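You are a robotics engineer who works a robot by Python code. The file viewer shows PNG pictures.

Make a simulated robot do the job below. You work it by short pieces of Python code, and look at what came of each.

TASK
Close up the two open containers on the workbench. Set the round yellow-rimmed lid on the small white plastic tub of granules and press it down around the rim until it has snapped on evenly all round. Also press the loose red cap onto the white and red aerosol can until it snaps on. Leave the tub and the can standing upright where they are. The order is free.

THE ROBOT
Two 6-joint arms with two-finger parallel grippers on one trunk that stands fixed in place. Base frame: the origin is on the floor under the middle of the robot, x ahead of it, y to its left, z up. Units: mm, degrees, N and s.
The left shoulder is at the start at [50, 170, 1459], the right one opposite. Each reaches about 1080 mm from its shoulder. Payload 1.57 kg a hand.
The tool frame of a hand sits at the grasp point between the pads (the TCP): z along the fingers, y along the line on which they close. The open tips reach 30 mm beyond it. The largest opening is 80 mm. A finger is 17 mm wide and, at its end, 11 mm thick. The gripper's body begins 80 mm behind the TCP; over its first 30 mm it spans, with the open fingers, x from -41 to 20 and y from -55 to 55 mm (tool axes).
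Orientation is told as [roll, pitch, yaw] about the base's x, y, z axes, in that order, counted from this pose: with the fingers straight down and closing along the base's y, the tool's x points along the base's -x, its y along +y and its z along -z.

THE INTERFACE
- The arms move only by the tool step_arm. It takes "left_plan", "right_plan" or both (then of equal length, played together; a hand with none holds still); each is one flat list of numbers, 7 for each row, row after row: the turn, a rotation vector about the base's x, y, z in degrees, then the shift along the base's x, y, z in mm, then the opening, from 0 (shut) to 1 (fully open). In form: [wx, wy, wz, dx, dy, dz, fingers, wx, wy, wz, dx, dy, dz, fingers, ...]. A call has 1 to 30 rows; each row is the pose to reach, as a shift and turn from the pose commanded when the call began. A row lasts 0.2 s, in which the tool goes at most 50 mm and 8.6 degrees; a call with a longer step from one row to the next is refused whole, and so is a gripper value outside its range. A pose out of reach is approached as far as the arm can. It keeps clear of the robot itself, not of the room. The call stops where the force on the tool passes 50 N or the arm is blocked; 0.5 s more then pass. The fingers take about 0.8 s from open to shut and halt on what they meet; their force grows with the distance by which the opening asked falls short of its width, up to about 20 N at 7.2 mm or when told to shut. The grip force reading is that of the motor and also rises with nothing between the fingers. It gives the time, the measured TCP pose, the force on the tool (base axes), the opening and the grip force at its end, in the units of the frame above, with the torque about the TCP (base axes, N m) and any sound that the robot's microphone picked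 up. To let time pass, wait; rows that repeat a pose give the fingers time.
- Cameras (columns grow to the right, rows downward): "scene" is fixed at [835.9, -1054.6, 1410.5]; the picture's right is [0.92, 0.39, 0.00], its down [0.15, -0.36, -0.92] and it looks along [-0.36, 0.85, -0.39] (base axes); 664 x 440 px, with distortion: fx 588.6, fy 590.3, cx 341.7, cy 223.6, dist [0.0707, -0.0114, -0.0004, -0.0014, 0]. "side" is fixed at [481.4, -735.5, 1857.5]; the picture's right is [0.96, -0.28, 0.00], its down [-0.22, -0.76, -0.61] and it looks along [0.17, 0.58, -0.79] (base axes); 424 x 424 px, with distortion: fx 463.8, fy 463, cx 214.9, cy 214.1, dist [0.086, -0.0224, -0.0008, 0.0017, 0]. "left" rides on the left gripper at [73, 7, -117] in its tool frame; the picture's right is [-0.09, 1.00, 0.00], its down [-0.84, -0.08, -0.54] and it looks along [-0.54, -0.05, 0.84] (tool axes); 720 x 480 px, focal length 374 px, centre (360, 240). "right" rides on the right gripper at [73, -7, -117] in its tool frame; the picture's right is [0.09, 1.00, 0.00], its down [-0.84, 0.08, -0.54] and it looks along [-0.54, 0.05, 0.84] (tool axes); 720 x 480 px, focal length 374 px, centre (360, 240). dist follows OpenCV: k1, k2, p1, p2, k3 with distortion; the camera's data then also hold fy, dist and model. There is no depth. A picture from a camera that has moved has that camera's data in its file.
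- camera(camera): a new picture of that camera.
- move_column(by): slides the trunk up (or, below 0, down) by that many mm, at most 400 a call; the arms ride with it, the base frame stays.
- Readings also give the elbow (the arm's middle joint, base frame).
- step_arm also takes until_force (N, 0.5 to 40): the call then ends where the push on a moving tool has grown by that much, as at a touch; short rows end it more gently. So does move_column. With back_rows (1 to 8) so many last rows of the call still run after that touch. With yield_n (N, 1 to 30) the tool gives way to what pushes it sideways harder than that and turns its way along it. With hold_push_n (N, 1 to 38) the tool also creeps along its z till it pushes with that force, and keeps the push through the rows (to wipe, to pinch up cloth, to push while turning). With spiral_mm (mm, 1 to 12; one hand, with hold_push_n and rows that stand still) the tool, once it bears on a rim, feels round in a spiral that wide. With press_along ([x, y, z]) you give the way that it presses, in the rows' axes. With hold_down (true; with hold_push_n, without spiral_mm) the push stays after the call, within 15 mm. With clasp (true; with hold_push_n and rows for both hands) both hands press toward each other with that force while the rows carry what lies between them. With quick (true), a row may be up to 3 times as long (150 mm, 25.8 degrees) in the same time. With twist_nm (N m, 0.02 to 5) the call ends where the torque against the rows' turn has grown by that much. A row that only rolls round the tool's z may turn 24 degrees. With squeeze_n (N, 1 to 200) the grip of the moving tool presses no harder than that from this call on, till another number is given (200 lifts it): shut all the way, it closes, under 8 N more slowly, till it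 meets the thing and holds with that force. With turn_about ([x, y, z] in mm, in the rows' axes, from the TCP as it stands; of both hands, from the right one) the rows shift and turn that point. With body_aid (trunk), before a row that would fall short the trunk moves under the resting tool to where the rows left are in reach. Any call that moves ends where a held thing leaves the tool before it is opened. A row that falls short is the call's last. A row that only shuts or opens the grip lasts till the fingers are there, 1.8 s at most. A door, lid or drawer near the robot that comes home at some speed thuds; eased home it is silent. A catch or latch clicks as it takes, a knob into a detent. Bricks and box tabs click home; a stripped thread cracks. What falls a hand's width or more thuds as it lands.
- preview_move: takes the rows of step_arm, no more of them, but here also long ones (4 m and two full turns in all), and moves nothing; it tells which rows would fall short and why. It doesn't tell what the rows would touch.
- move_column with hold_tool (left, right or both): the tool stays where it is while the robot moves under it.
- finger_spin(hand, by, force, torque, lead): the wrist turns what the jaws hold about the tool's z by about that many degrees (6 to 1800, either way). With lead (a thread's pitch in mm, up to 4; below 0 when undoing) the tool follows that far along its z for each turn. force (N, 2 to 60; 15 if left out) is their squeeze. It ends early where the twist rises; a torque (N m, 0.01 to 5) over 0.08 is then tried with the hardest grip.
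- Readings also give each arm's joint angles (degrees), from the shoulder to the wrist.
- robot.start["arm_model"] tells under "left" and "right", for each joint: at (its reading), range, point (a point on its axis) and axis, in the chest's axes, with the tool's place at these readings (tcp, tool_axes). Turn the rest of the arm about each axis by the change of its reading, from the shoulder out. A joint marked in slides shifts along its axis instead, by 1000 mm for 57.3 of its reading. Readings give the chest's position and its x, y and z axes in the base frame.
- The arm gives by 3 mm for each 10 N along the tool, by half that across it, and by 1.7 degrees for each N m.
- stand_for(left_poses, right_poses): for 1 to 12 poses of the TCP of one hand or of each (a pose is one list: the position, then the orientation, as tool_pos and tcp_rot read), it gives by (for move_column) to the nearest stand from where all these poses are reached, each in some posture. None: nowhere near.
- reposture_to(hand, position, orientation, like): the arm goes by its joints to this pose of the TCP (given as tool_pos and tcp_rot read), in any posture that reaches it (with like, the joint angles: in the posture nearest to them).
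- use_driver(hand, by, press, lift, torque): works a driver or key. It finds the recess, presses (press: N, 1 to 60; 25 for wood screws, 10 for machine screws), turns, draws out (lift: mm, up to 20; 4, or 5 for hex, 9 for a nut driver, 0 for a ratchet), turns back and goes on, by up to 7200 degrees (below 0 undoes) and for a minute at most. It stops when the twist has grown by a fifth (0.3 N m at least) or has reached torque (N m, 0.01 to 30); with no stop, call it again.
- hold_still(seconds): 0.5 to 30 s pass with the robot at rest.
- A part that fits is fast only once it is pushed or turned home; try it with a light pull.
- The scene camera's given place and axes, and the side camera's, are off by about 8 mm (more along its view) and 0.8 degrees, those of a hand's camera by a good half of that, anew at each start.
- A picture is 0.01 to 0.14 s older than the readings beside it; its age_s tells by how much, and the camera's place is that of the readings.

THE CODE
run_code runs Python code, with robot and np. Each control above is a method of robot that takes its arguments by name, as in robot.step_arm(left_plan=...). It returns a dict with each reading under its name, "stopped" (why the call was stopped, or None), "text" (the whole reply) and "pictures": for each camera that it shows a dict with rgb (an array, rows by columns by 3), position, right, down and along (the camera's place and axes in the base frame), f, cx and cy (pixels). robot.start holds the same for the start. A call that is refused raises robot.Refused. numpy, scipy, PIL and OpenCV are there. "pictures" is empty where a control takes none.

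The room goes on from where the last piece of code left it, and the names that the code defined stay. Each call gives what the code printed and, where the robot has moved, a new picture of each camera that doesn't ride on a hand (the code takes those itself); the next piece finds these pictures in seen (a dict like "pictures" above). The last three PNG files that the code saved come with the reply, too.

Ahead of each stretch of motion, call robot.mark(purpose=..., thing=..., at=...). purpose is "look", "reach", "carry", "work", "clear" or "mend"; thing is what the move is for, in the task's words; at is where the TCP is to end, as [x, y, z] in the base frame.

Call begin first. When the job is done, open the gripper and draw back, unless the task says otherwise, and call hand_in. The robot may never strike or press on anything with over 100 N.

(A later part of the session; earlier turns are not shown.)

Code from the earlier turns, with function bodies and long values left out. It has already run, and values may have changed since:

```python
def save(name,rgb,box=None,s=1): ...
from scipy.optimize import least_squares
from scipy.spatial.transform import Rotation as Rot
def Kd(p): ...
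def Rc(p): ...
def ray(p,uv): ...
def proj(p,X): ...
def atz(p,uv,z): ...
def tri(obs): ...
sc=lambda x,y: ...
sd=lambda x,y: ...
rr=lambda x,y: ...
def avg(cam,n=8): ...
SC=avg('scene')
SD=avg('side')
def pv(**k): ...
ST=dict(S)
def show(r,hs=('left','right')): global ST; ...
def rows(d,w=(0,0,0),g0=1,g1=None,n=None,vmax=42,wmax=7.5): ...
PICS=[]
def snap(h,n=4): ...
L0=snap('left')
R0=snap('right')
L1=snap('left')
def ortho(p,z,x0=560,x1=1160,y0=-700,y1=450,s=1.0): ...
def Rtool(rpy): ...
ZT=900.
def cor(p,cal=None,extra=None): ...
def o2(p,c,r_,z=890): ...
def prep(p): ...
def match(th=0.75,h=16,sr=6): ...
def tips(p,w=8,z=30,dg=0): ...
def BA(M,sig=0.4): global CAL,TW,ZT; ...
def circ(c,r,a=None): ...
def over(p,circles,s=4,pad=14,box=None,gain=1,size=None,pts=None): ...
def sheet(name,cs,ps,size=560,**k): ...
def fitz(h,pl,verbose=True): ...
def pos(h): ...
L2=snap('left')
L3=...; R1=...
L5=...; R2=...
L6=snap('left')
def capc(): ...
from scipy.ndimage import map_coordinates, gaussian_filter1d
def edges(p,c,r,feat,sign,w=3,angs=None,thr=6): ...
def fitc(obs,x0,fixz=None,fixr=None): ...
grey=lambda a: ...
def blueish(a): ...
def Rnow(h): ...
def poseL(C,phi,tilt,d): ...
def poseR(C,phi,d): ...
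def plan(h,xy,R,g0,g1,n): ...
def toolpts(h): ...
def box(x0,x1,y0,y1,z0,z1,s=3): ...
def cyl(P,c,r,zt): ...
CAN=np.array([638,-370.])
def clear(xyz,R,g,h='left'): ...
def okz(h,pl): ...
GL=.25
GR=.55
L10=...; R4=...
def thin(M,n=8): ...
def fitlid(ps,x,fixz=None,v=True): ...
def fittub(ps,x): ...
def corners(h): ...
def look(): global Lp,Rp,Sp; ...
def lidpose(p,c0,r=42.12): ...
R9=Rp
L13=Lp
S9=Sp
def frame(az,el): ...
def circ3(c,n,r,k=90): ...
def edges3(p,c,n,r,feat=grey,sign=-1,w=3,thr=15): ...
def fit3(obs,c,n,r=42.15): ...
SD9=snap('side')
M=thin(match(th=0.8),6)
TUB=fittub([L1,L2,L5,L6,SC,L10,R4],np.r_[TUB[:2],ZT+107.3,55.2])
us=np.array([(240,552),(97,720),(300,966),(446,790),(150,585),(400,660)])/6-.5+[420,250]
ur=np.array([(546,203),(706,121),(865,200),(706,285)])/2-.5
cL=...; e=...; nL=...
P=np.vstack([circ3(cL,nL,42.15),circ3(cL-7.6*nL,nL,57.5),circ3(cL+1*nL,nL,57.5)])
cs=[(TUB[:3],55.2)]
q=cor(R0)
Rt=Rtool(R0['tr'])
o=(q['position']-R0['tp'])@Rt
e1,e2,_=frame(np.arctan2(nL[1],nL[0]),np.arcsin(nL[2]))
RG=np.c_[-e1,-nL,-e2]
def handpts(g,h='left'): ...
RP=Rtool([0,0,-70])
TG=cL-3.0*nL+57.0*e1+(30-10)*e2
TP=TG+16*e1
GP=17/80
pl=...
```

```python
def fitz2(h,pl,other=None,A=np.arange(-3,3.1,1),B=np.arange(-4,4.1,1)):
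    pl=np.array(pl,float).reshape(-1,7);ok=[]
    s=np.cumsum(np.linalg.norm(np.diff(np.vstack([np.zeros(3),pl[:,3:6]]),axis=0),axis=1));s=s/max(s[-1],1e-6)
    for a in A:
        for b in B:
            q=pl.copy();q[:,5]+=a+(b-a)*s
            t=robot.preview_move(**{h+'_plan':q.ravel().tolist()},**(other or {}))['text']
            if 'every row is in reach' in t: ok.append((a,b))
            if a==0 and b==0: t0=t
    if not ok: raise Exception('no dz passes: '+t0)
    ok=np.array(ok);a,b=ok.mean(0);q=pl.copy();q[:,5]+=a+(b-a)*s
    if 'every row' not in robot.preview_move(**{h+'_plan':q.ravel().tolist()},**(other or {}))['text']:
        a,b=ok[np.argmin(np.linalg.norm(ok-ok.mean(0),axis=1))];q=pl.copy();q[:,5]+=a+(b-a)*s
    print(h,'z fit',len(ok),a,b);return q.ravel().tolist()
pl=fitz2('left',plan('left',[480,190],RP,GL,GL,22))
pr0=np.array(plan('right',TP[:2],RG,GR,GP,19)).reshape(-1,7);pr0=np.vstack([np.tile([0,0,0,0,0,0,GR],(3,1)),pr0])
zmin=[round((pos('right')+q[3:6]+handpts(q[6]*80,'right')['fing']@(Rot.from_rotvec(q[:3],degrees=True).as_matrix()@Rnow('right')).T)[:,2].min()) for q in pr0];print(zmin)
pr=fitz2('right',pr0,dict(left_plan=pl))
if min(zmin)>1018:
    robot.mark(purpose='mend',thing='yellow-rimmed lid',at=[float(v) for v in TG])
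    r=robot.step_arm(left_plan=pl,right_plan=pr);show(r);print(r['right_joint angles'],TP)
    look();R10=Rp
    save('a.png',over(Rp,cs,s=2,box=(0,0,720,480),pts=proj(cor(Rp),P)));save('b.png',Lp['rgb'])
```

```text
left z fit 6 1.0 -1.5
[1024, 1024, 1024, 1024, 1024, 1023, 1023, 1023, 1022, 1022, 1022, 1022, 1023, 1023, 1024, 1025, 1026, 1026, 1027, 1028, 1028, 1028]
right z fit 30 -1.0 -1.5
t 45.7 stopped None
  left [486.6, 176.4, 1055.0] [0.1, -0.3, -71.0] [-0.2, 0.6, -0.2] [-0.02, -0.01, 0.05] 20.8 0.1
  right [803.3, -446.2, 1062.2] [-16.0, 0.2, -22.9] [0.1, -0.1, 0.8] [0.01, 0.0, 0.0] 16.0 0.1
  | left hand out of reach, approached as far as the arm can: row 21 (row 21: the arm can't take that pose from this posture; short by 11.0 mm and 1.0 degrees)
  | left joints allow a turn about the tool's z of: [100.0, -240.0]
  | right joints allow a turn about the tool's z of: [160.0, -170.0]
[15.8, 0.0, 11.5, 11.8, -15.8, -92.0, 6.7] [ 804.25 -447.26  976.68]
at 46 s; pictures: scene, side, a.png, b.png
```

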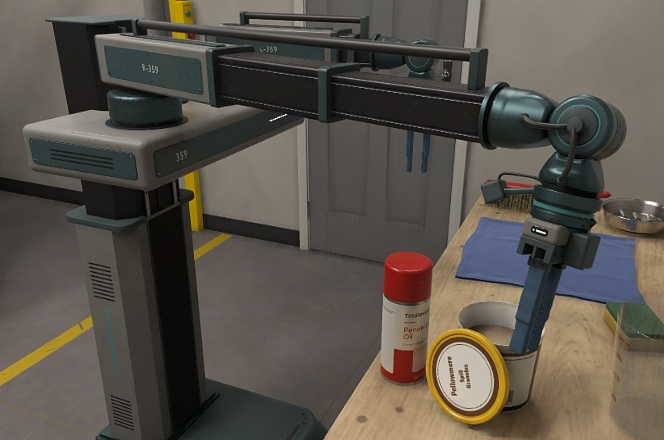

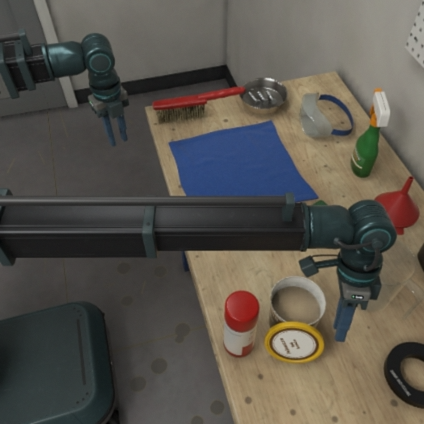

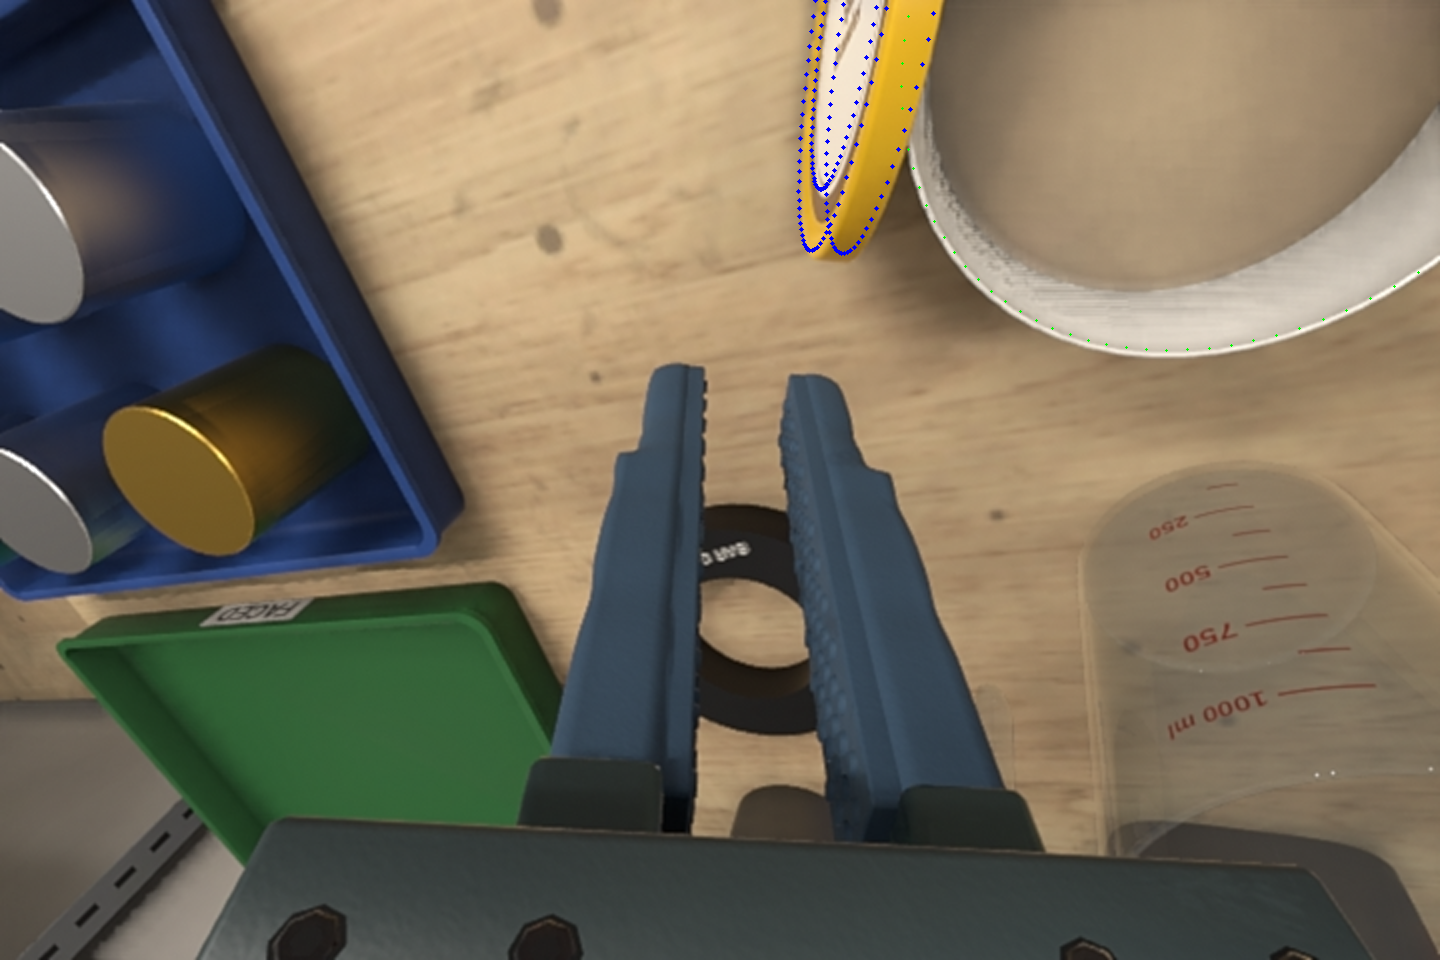

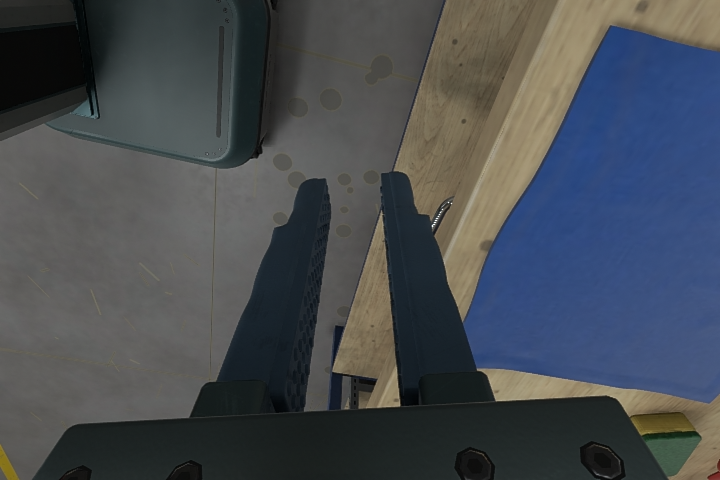

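```python
r=robot.move_column(by=float(TP[2]-pos('right')[2]));show(r,['right'])
look();R11=Rp
def tcp_from_cam(p):
    # the camera's place reads with less noise than the TCP
    return p['position']-Rtool(p['tr'])@CM[p['cam']]
CM={h:np.mean([(p['position']-p['tp'])@Rtool(p['tr']) for p in PICS if p['cam']==h],0) for h in('left','right')}
print(CM,np.std([(p['position']-p['tp'])@Rtool(p['tr']) for p in PICS if p['cam']=='right'],0),tcp_from_cam(Rp))
tt=tcp_from_cam(Rp);Rr=Rnow('right')
print('lid in tool',(cL-tt)@Rr,nL@Rr)
mid=tt+np.array([[x,y,z] for x in (16,) for y in(-8,0,8) for z in np.linspace(0,30,7)])@Rr.T
save('a.png',over(Rp,cs,s=4,box=(250,0,550,300),pts=proj(cor(Rp),np.vstack([P[90:],mid]))))
```

```text
t 47.0 stopped None
  right [803.8, -445.8, 975.9] [-16.1, 0.2, -22.9] [0.1, 0.2, 0.0] [0.01, 0.03, -0.01] 16.0 0.1
{'left': array([  73.14,    7.14, -117.23]), 'right': array([  73.89,   -7.43, -117.9 ])} [1.36 1.08 0.69] [ 805.95 -446.94  977.31]
lid in tool [74.44 -3.12 20.97] [ 0.01 -1.    0.  ]
at 47 s; pictures: scene, side, a.png
```

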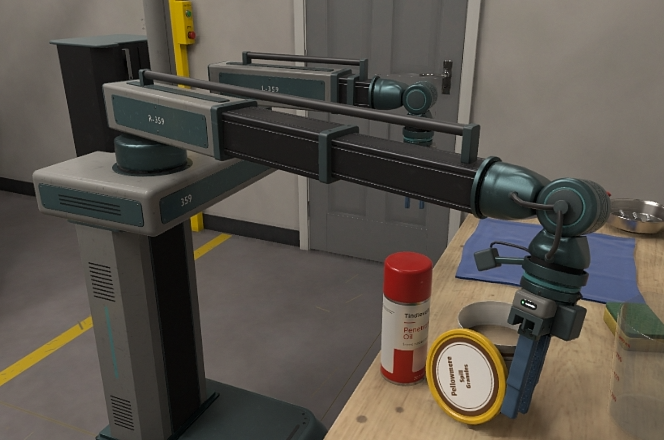

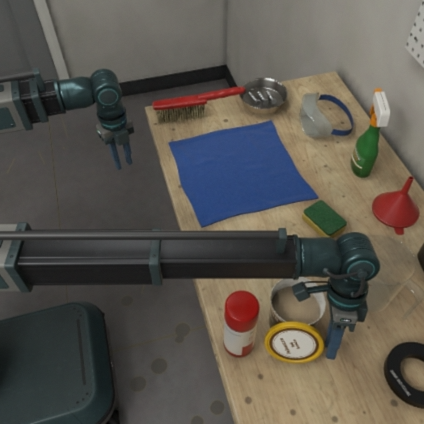

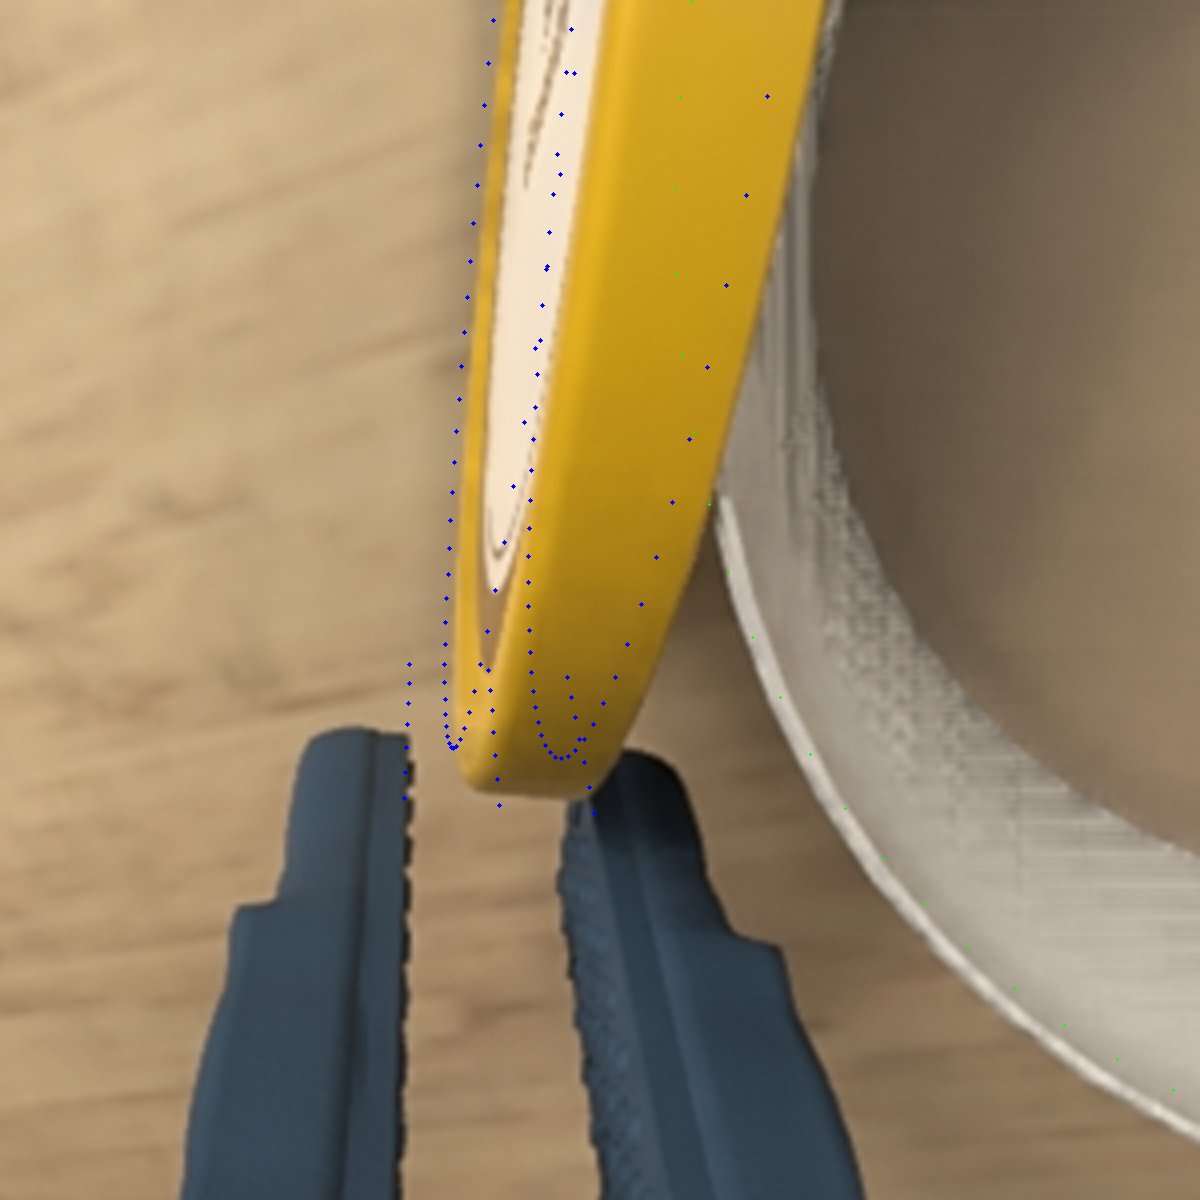

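```python
def dist2curve(u,C):
    A=C[:-1];B=C[1:];d=B-A;out=[]
    for p in u:
        t=np.clip(((p-A)*d).sum(1)/((d*d).sum(1)+1e-12),0,1);v=p-(A+d*t[:,None]);n=np.linalg.norm(v,axis=1);k=n.argmin()
        out.append(n[k]*np.sign(d[k,0]*v[k,1]-d[k,1]*v[k,0]))
    return np.array(out)
cv=lambda L:np.array(L)/4-.5+[250,0]
u1=cv([(827,2),(790,170),(757,330),(718,490),(690,585),(650,690),(620,755),(592,793),(575,799)])
u2=cv([(503,2),(480,250),(462,500),(455,700),(470,785)])
u3=cv([(722,545),(760,680),(830,815),(930,935),(1060,1050),(1190,1135)])
q=cor(R11)
def f(x,tub=True):
    cc=lambda c,n,r:proj(q,np.vstack([circ3(c,n,r,360)]*2)[:361])
    return np.r_[dist2curve(u1,cc(cL+x[:3]-(7.6+x[3])*nL,nL,57.5)),dist2curve(u2,cc(cL+x[:3]+1.7*nL,nL,56.8)),dist2curve(u3,cc(TUB[:3]+x[:3],[0,0,1],55.2))*.5,x*.3]
s=least_squares(f,np.r_[2*e1-1.5*nL,0],loss='soft_l1');print(s.x,s.fun)
tt=R11['position']-Rnow('right')@[73,-7,-117]
LT=(cL+s.x[:3]-tt)@Rnow('right');print('lid in tool',LT)
```

```text
[ 3.84  0.29 -0.59 -0.07] [-0.1  -0.76  0.07  0.64  0.66 -0.11 -0.18 -0.13  0.17  0.78  0.42 -0.03
 -0.28  1.65  0.33  0.62  0.16 -0.93 -1.14 -0.57  1.15  0.09 -0.18 -0.02]
lid in tool [70.12 -0.84 21.93]
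at 47 s; pictures: none, as the robot has not moved
```

```python
Rr=Rnow('right');hy=Rr[:,1]*[1,1,0];d=13.4*Rr[:,0]+1.9*hy/(hy@hy);d[2]=0
r=robot.step_arm(right_plan=fitz('right',rows(d,g0=GP,n=4)),until_force=3);show(r,['right'])
look();R12=Rp
def toolP(p,X):
    R=Rtool(p['tr']);return p['position']-R@[73,-7,-117]+np.array(X,float)@R.T
def lidT(c,n=np.array([0,-1.,0])):
    c=np.array(c,float);return np.vstack([circ3(c-7.6*n,n,57.5),circ3(c+1.7*n,n,56.8)])
save('a.png',over(Rp,cs,s=4,box=(250,0,550,330),pts=proj(cor(Rp),toolP(Rp,lidT([56.7,-2.8,22])))))
```

```text
dz ok [np.float64(-2.0), np.float64(-1.0), np.float64(0.0), np.float64(1.0), np.float64(2.0)]
t 48.7 stopped None
  right [791.4, -439.4, 976.0] [-16.1, 0.2, -22.8] [-0.2, 0.7, 0.3] [-0.04, 0.01, 0.03] 16.0 0.1
  | right joints allow a turn about the tool's z of: [160.0, -170.0]
at 49 s; pictures: scene, side, a.png
```

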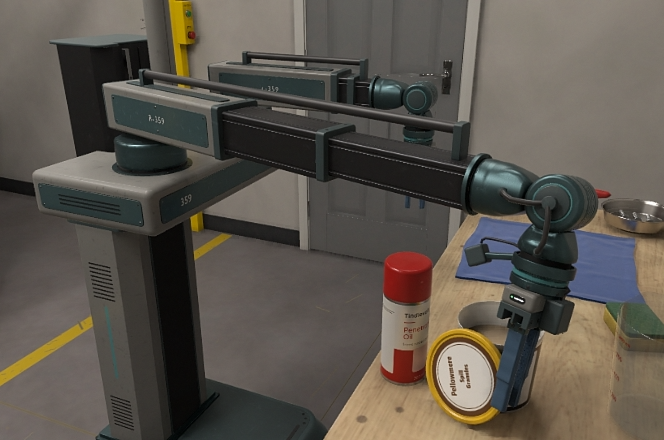

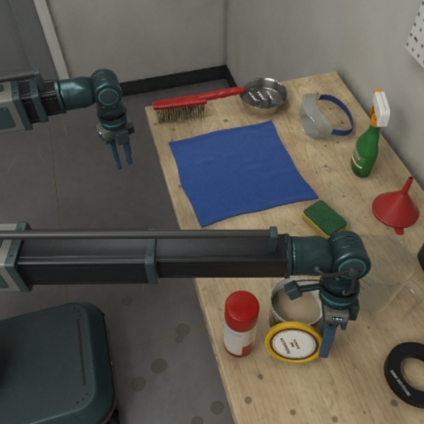

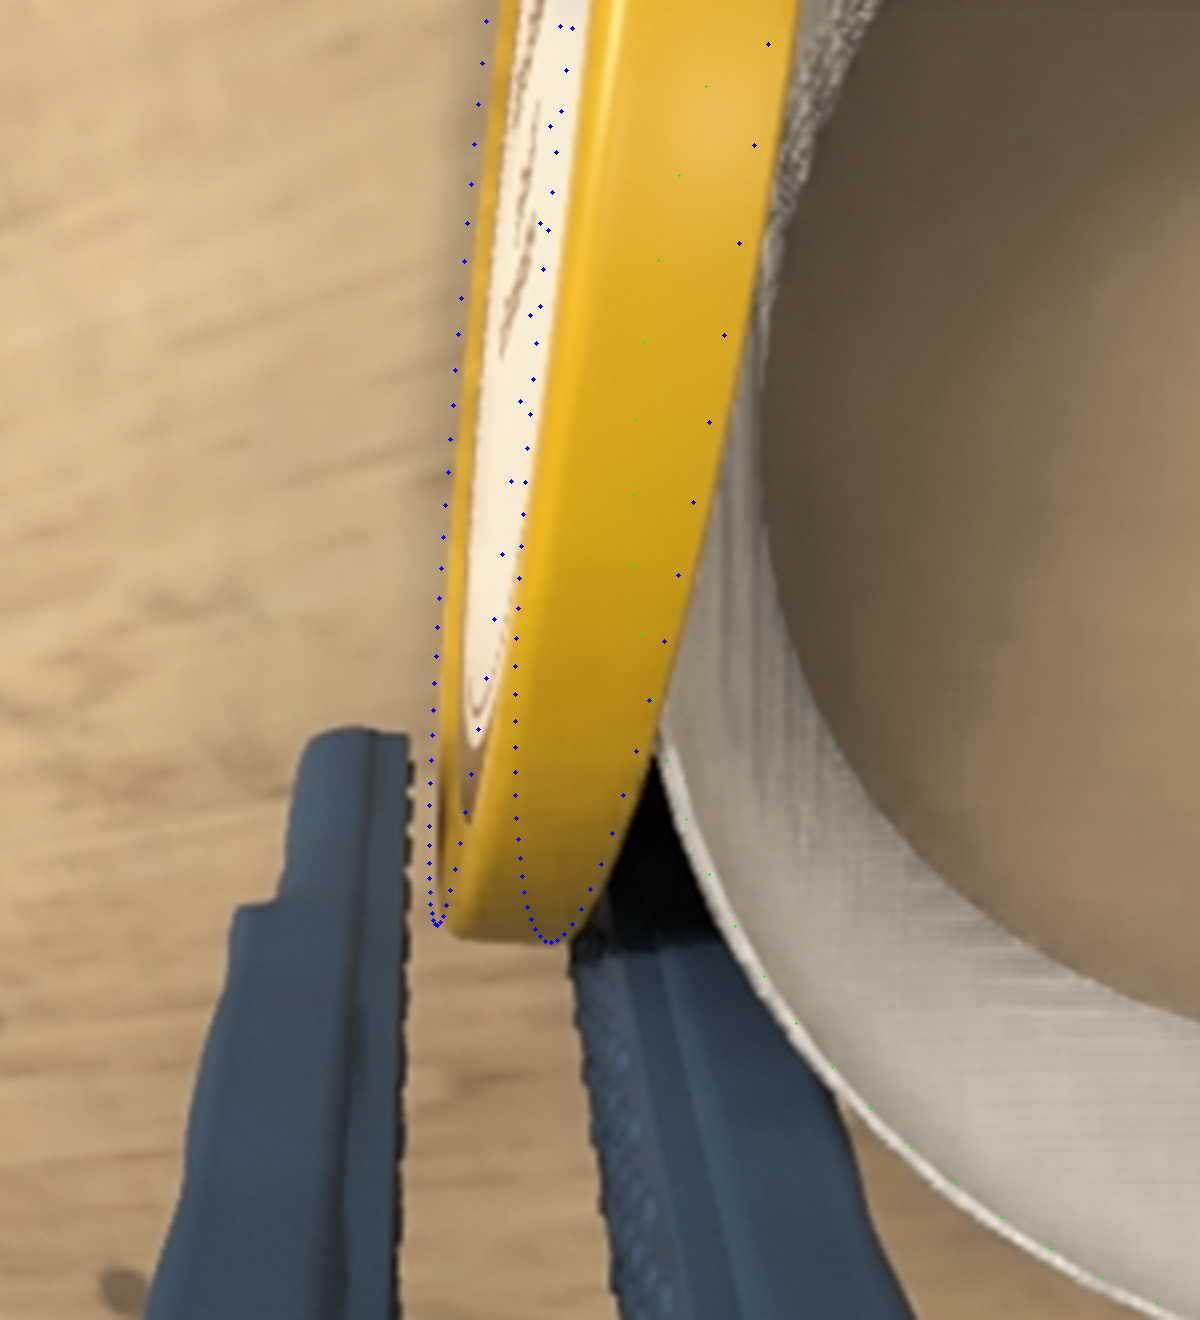

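```python
r=robot.step_arm(right_plan=[0,0,0,0,0,0,0]);show(r,['right'])
R13=snap('right')
if ST['right_grip_width']>5:
    robot.mark(purpose='carry',thing='yellow-rimmed lid',at=[790,-302,1026])
    r=robot.move_column(by=20);show(r,['right'])
look();R14=Rp
save('a.png',np.hstack([over(p,[],s=3,box=(280,0,500,330),pts=proj(cor(p),toolP(p,lidT([56.7,-2.8,22])))) for p in (R13,R14)]))
```

```text
t 49.7 stopped None
  right [789.8, -441.3, 975.4] [-16.1, 0.2, -22.8] [0.3, -1.1, 0.5] [0.01, -0.04, -0.03] 9.0 19.9
  | right joints allow a turn about the tool's z of: [160.0, -170.0]
t 50.6 stopped None
  right [790.5, -438.4, 997.4] [-16.1, 0.2, -22.8] [-0.1, 0.5, -0.8] [-0.02, -0.03, 0.0] 9.0 19.9
at 51 s; pictures: scene, side, a.png
```

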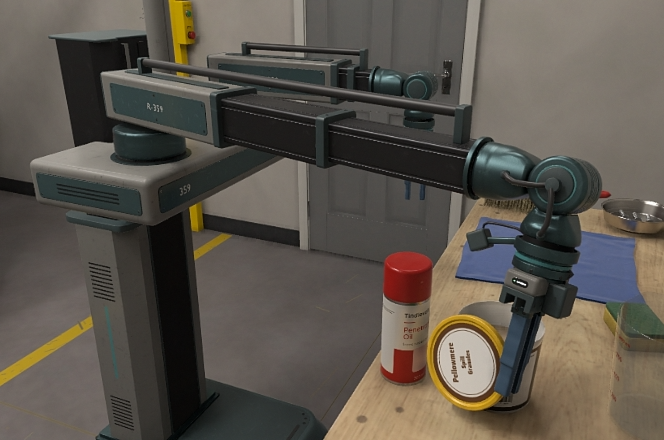

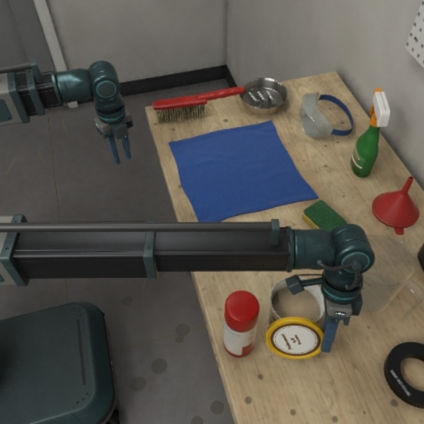

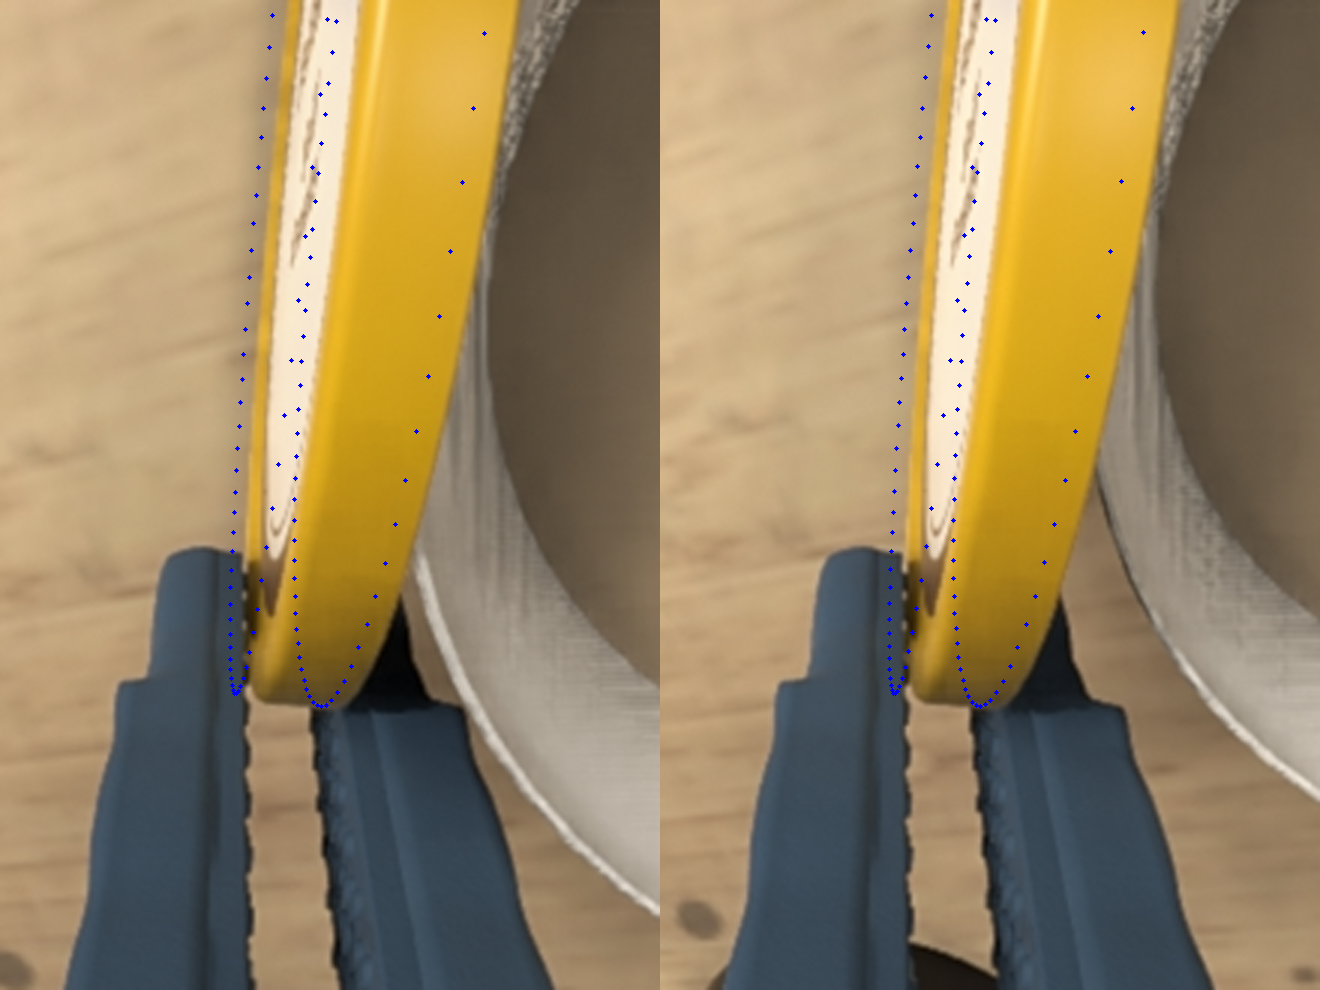

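```python
SDp=snap('side');c2,n2=cL+[0,0,20],nL
for it in range(2): c2,n2,e=fit3([(p,edges3(p,c2,n2,42.15)) for p in (Sp,SDp)],c2,n2)
Rr=Rnow('right');T0=(toolP(Rp,[0,0,0])+pos('right'))/2
LT=(c2-T0)@Rr;NT=n2@Rr;print(c2,n2,e,'in tool',LT,NT)
print('handle',tri([(cor(R1),(715/2,595/2)),(cor(R0),rr(540,260)),(cor(R2),(715/2,418/2))]))
def Rfinal(psi,th):
    z=np.array([np.cos(np.radians(psi)),np.sin(np.radians(psi)),0]);y=np.array([0,0,-1.]);x=np.cross(y,z)
    return np.c_[x,y,z]@Rot.from_euler('z',th,degrees=True).as_matrix(),x
RF,XF=Rfinal(-50,11);print(RF)
def handpts(g,h='left'):
    s=1 if h=='left' else -1
    a=np.radians(np.arange(0,360,8));f=np.vstack([box(-8.7,8.7,g/2,g/2+11,-6,30,1.5),box(-9.2,9.2,g/2,g/2+15,-65,-6,1.5)])
    return dict(body=np.vstack([box(-20,20,-45,45,-118,-80),box(-41,-20,-20,20,-118,-80)]),
      fing=np.vstack([f,f*[1,-1,1],box(-12,12,-g/2-16,g/2+16,-80,-62)]),
      cam=np.vstack([box(60,100,7*s-16,7*s+16,-146,-108),box(30,70,-10,10,-142,-125)]),
      wrist=np.vstack([np.c_[36*np.cos(a),36*np.sin(a),0*a+z] for z in np.arange(-190,-117,4)]+[np.c_[50*np.cos(a),50*np.sin(a),0*a+z] for z in np.arange(-255,-186,8)]))
TF=np.r_[TUB[:2],TUB[2]+55*np.tan(np.radians(11))+2]+4*XF-RF@LT;print(TF,clear(TF,RF,9,'right'))
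W0=T0-220*Rr[:,2];W1=TF-220*RF[:,2];W1[2]=W0[2]
w=Rot.from_matrix(RF@Rr.T).as_rotvec(degrees=True);print(np.linalg.norm(w))
sm=lambda u:(lambda v:3*v*v-2*v**3)(np.clip(u,0,1))
n=26;pl=[];LP=np.vstack([lidT(LT,NT)]+[circ3(LT,NT,rr_) for rr_ in (20,35,48)])
for i in range(1,n+1):
    u=i/n;s=sm(u/.9);t=sm((u-.22)/.78)
    Rq=Rot.from_rotvec(w*s,degrees=True).as_matrix()@Rr;T=W0+(W1-W0)*t+220*Rq[:,2]
    pl.append([*(w*s),*(T-T0),0]);Q=T+LP@Rq.T;c_=clear(T,Rq,9,'right')
    print(i,T.round(),'lid can/tub/zmin',round(cyl(Q,CAN,33,1078)),round(cyl(Q,TUB[:2],55.5,1007)),round(Q[:,2].min()),'hand',min(v[0] for v in c_.values()),min(v[1] for v in c_.values()))
pl=np.array(pl);dd=np.diff(np.vstack([np.zeros(7),pl]),axis=0);print(np.linalg.norm(dd[:,:3],axis=1).max(),np.linalg.norm(dd[:,3:6],axis=1).max())
SW=fitz2('right',pl)
```

```text
[ 734.25 -424.96  978.44] [-0.37 -0.88  0.28] 0.10394742970940861 in tool [57.48 -2.7  20.72] [ 0. -1. -0.]
handle (array([ 608.82, -630.4 ,  791.12]), [array([0.7, 0.2]), array([-1.3,  0.2]), array([ 1.1, -0.3])])
[[-0.75  0.15  0.64]
 [-0.63  0.12 -0.77]
 [-0.19 -0.98  0.  ]]
[ 790.28 -308.54 1027.44] {'body': (98, 51), 'fing': (108, -1), 'cam': (45, 73), 'wrist': (105, 85)}
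89.7996336661169
1 [ 791. -441.  998.] lid can/tub/zmin 21 10 921 hand 45 9
2 [ 793. -446.  999.] lid can/tub/zmin 26 14 922 hand 46 13
3 [ 796. -453. 1001.] lid can/tub/zmin 34 19 923 hand 47 20
4 [ 801. -462. 1004.] lid can/tub/zmin 45 24 925 hand 49 30
5 [ 806. -472. 1008.] lid can/tub/zmin 59 31 929 hand 52 41
6 [ 813. -484. 1013.] lid can/tub/zmin 75 41 934 hand 57 54
7 [ 820. -494. 1020.] lid can/tub/zmin 90 52 941 hand 62 58
8 [ 825. -501. 1029.] lid can/tub/zmin 102 63 951 hand 65 61
9 [ 829. -505. 1040.] lid can/tub/zmin 112 72 963 hand 66 65
10 [ 833. -505. 1052.] lid can/tub/zmin 119 79 977 hand 65 69
11 [ 836. -503. 1066.] lid can/tub/zmin 123 86 993 hand 64 74
12 [ 837. -496. 1080.] lid can/tub/zmin 123 93 1011 hand 62 80
13 [ 838. -487. 1096.] lid can/tub/zmin 121 99 1031 hand 62 87
14 [ 838. -474. 1112.] lid can/tub/zmin 118 106 1052 hand 62 95
15 [ 837. -459. 1128.] lid can/tub/zmin 114 114 1073 hand 64 104
16 [ 835. -442. 1144.] lid can/tub/zmin 111 122 1094 hand 68 113
17 [ 831. -423. 1158.] lid can/tub/zmin 109 131 1114 hand 73 121
18 [ 827. -404. 1172.] lid can/tub/zmin 108 140 1132 hand 80 129
19 [ 822. -384. 1183.] lid can/tub/zmin 109 150 1148 hand 87 137
20 [ 817. -366. 1193.] lid can/tub/zmin 111 158 1161 hand 94 143
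21 [ 811. -349. 1201.] lid can/tub/zmin 113 166 1171 hand 100 148
22 [ 806. -334. 1206.] lid can/tub/zmin 114 172 1178 hand 105 153
23 [ 800. -323. 1209.] lid can/tub/zmin 114 175 1182 hand 109 157
24 [ 795. -315. 1209.] lid can/tub/zmin 112 175 1182 hand 112 160
25 [ 791. -310. 1209.] lid can/tub/zmin 111 175 1182 hand 114 161
26 [ 790. -309. 1209.] lid can/tub/zmin 111 175 1182 hand 114 162
5.751200460599382 23.956737268714555
right z fit 28 0.03571428571428571 -1.1785714285714286
at 51 s; pictures: scene, side
```

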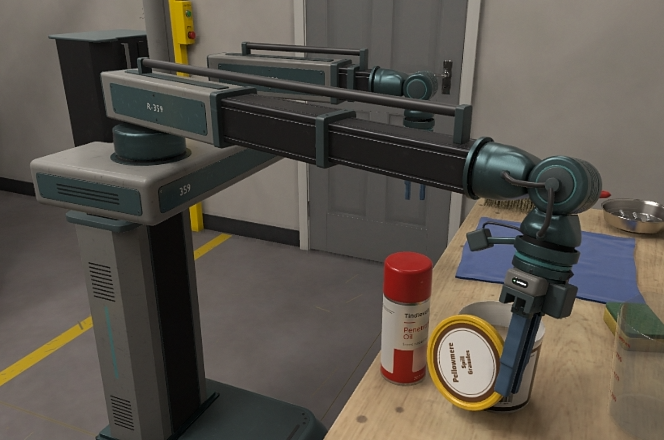

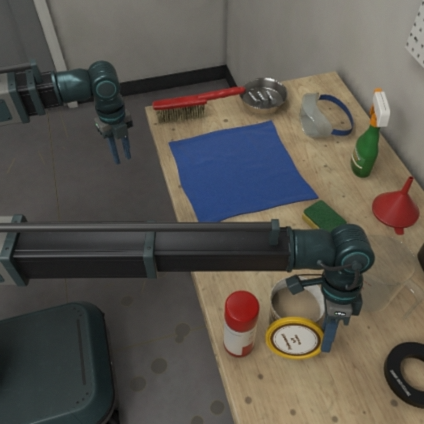

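```python
TH=12.5
RF,XF=Rfinal(-50,TH)
TF=np.r_[TUB[:2],TUB[2]+52*np.tan(np.radians(TH))+3.5]+4*XF-RF@LT;print(TF,clear(TF,RF,9,'right'))
W1=TF-220*RF[:,2];W1[2]=W0[2];w=Rot.from_matrix(RF@Rr.T).as_rotvec(degrees=True)
n=22;pl=[]
for i in range(1,n+1):
    u=i/n;s=sm(u/.9);t=sm((u-.2)/.8)
    Rq=Rot.from_rotvec(w*s,degrees=True).as_matrix()@Rr;T=W0+(W1-W0)*t+220*Rq[:,2];pl.append([*(w*s),*(T-T0),0])
r=robot.step_arm(right_plan=fitz2('right',pl));show(r);print(r['right_joint angles'])
look();R15=Rp;SDp=snap('side')
def findlid(ps,c,n):
    for it in range(3):
        obs=[(p,edges3(p,c,n,42.15)) for p in ps];c,n,e=fit3(obs,c,n)
    print('lid',c,n,'tilt',np.degrees(np.arccos(n[2])),e,[len(u) for p,u in obs]);return c,n
Rn=Rnow('right');c3,n3=findlid([Sp,SDp],pos('right')+Rn@LT,Rn@NT);print((c3-pos('right'))@Rn,n3@Rn)
save('a.png',np.hstack([over(p,[],s=3,box=(280,0,500,330),pts=proj(cor(p),toolP(p,lidT([56.7,-2.8,22])))) for p in (R14,R15)]))
```

```text
[ 790.1  -308.69 1031.26] {'body': (97, 52), 'fing': (107, 2), 'cam': (45, 73), 'wrist': (105, 85)}
right z fit 24 0.20833333333333334 -1.5416666666666667
t 55.4 stopped None
  left [486.8, 176.3, 989.3] [0.1, -0.4, -71.0] [0.0, -0.6, -0.3] [0.01, 0.0, -0.01] 20.8 0.1
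  right [791.4, -307.5, 1208.0] [-89.7, -12.4, 40.0] [-1.2, -1.0, 0.7] [0.0, 0.03, 0.01] 9.0 19.9
  | right joints allow a turn about the tool's z of: [0.0, 0.0]
[-2.9, 0.0, 5.6, 5.8, -89.6, -52.8, 12.2]
lid [ 760.18 -359.16 1196.65] [-0.16 -0.15  0.98] tilt 12.764776031782802 0.1700713315733194 [90, 90]
[58.23 -1.28 19.5 ] [ 0.01 -1.    0.  ]
at 55 s; pictures: scene, side, a.png
```

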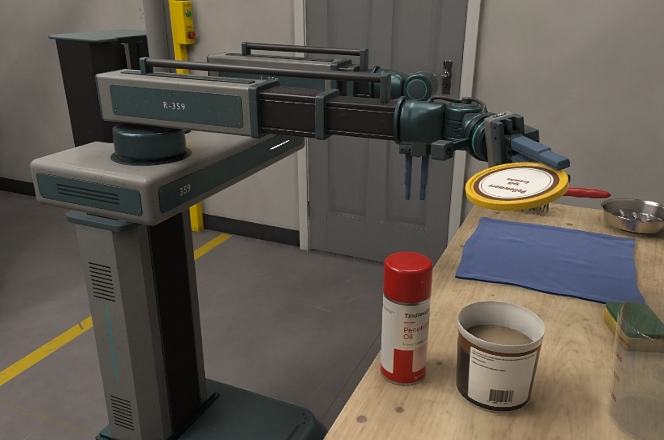

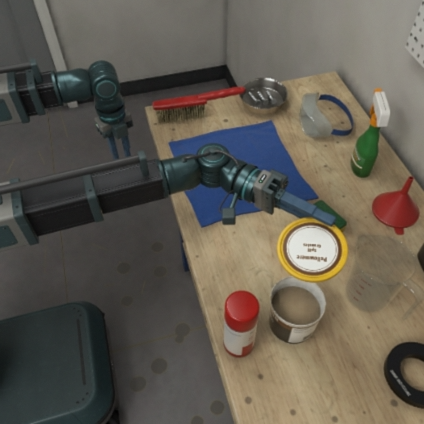

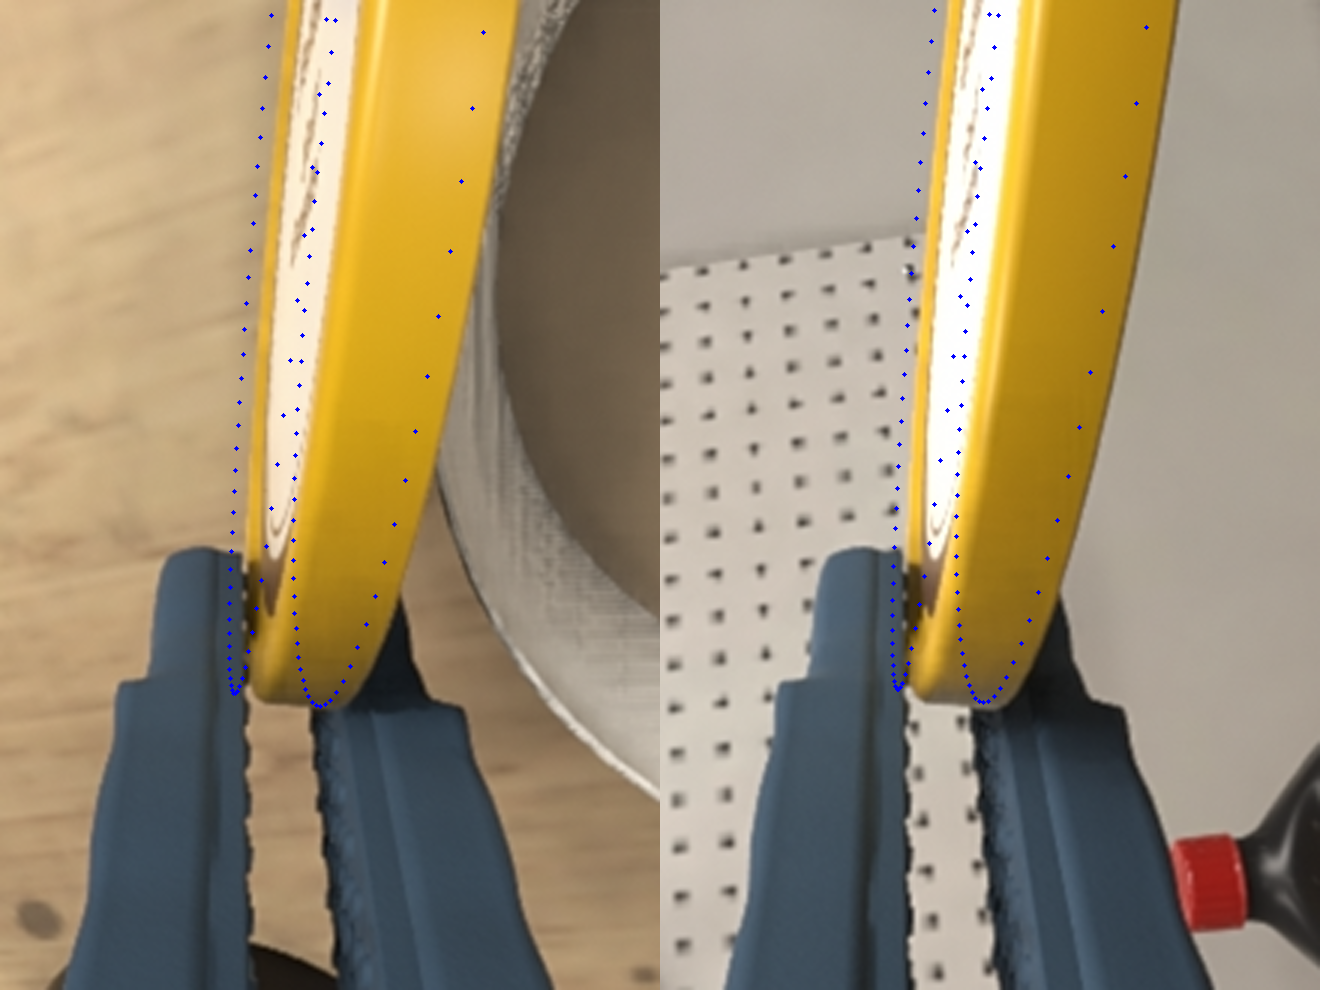

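```python
r=robot.move_column(by=-164);show(r)
look();R16=Rp;SDp=snap('side')
c4,n4=findlid([Sp,SDp],c3+[0,0,-164],n3)
ZF=RF[:,2];print('overshoot',(c4-TUB[:3])@XF,'lateral',(c4-TUB[:3])@ZF)
def lidW(c,n): return np.vstack([circ3(c-7.6*n,n,57.5),circ3(c,n,42.15)])
def views(c,n):
    save('a.png',over(Rp,cs,s=2.5,box=(240,0,720,400),pts=proj(cor(Rp),lidW(c,n))))
    save('b.png',over(Sp,cs,s=7,box=(435,265,570,375),pts=proj(cor(Sp),lidW(c,n))))
    save('c.png',over(SDp,cs,s=9,box=(250,250,350,350),pts=proj(cor(SDp),lidW(c,n))))
views(c4,n4)
```

```text
t 57.8 stopped None
  left [486.8, 178.2, 825.2] [0.1, -0.4, -71.0] [-0.7, -0.1, -0.1] [-0.01, 0.03, 0.05] 20.8 0.1
  right [789.8, -307.6, 1043.6] [-89.5, -12.3, 40.1] [0.0, 0.6, 0.7] [0.01, -0.03, 0.04] 9.0 19.4
lid [ 759.51 -359.1  1032.67] [-0.16 -0.15  0.97] tilt 12.851214085897542 0.14534018824699851 [90, 90]
overshoot 3.129065554000268 lateral -1.761317935397994
at 58 s; pictures: scene, side, a.png, b.png, c.png
```

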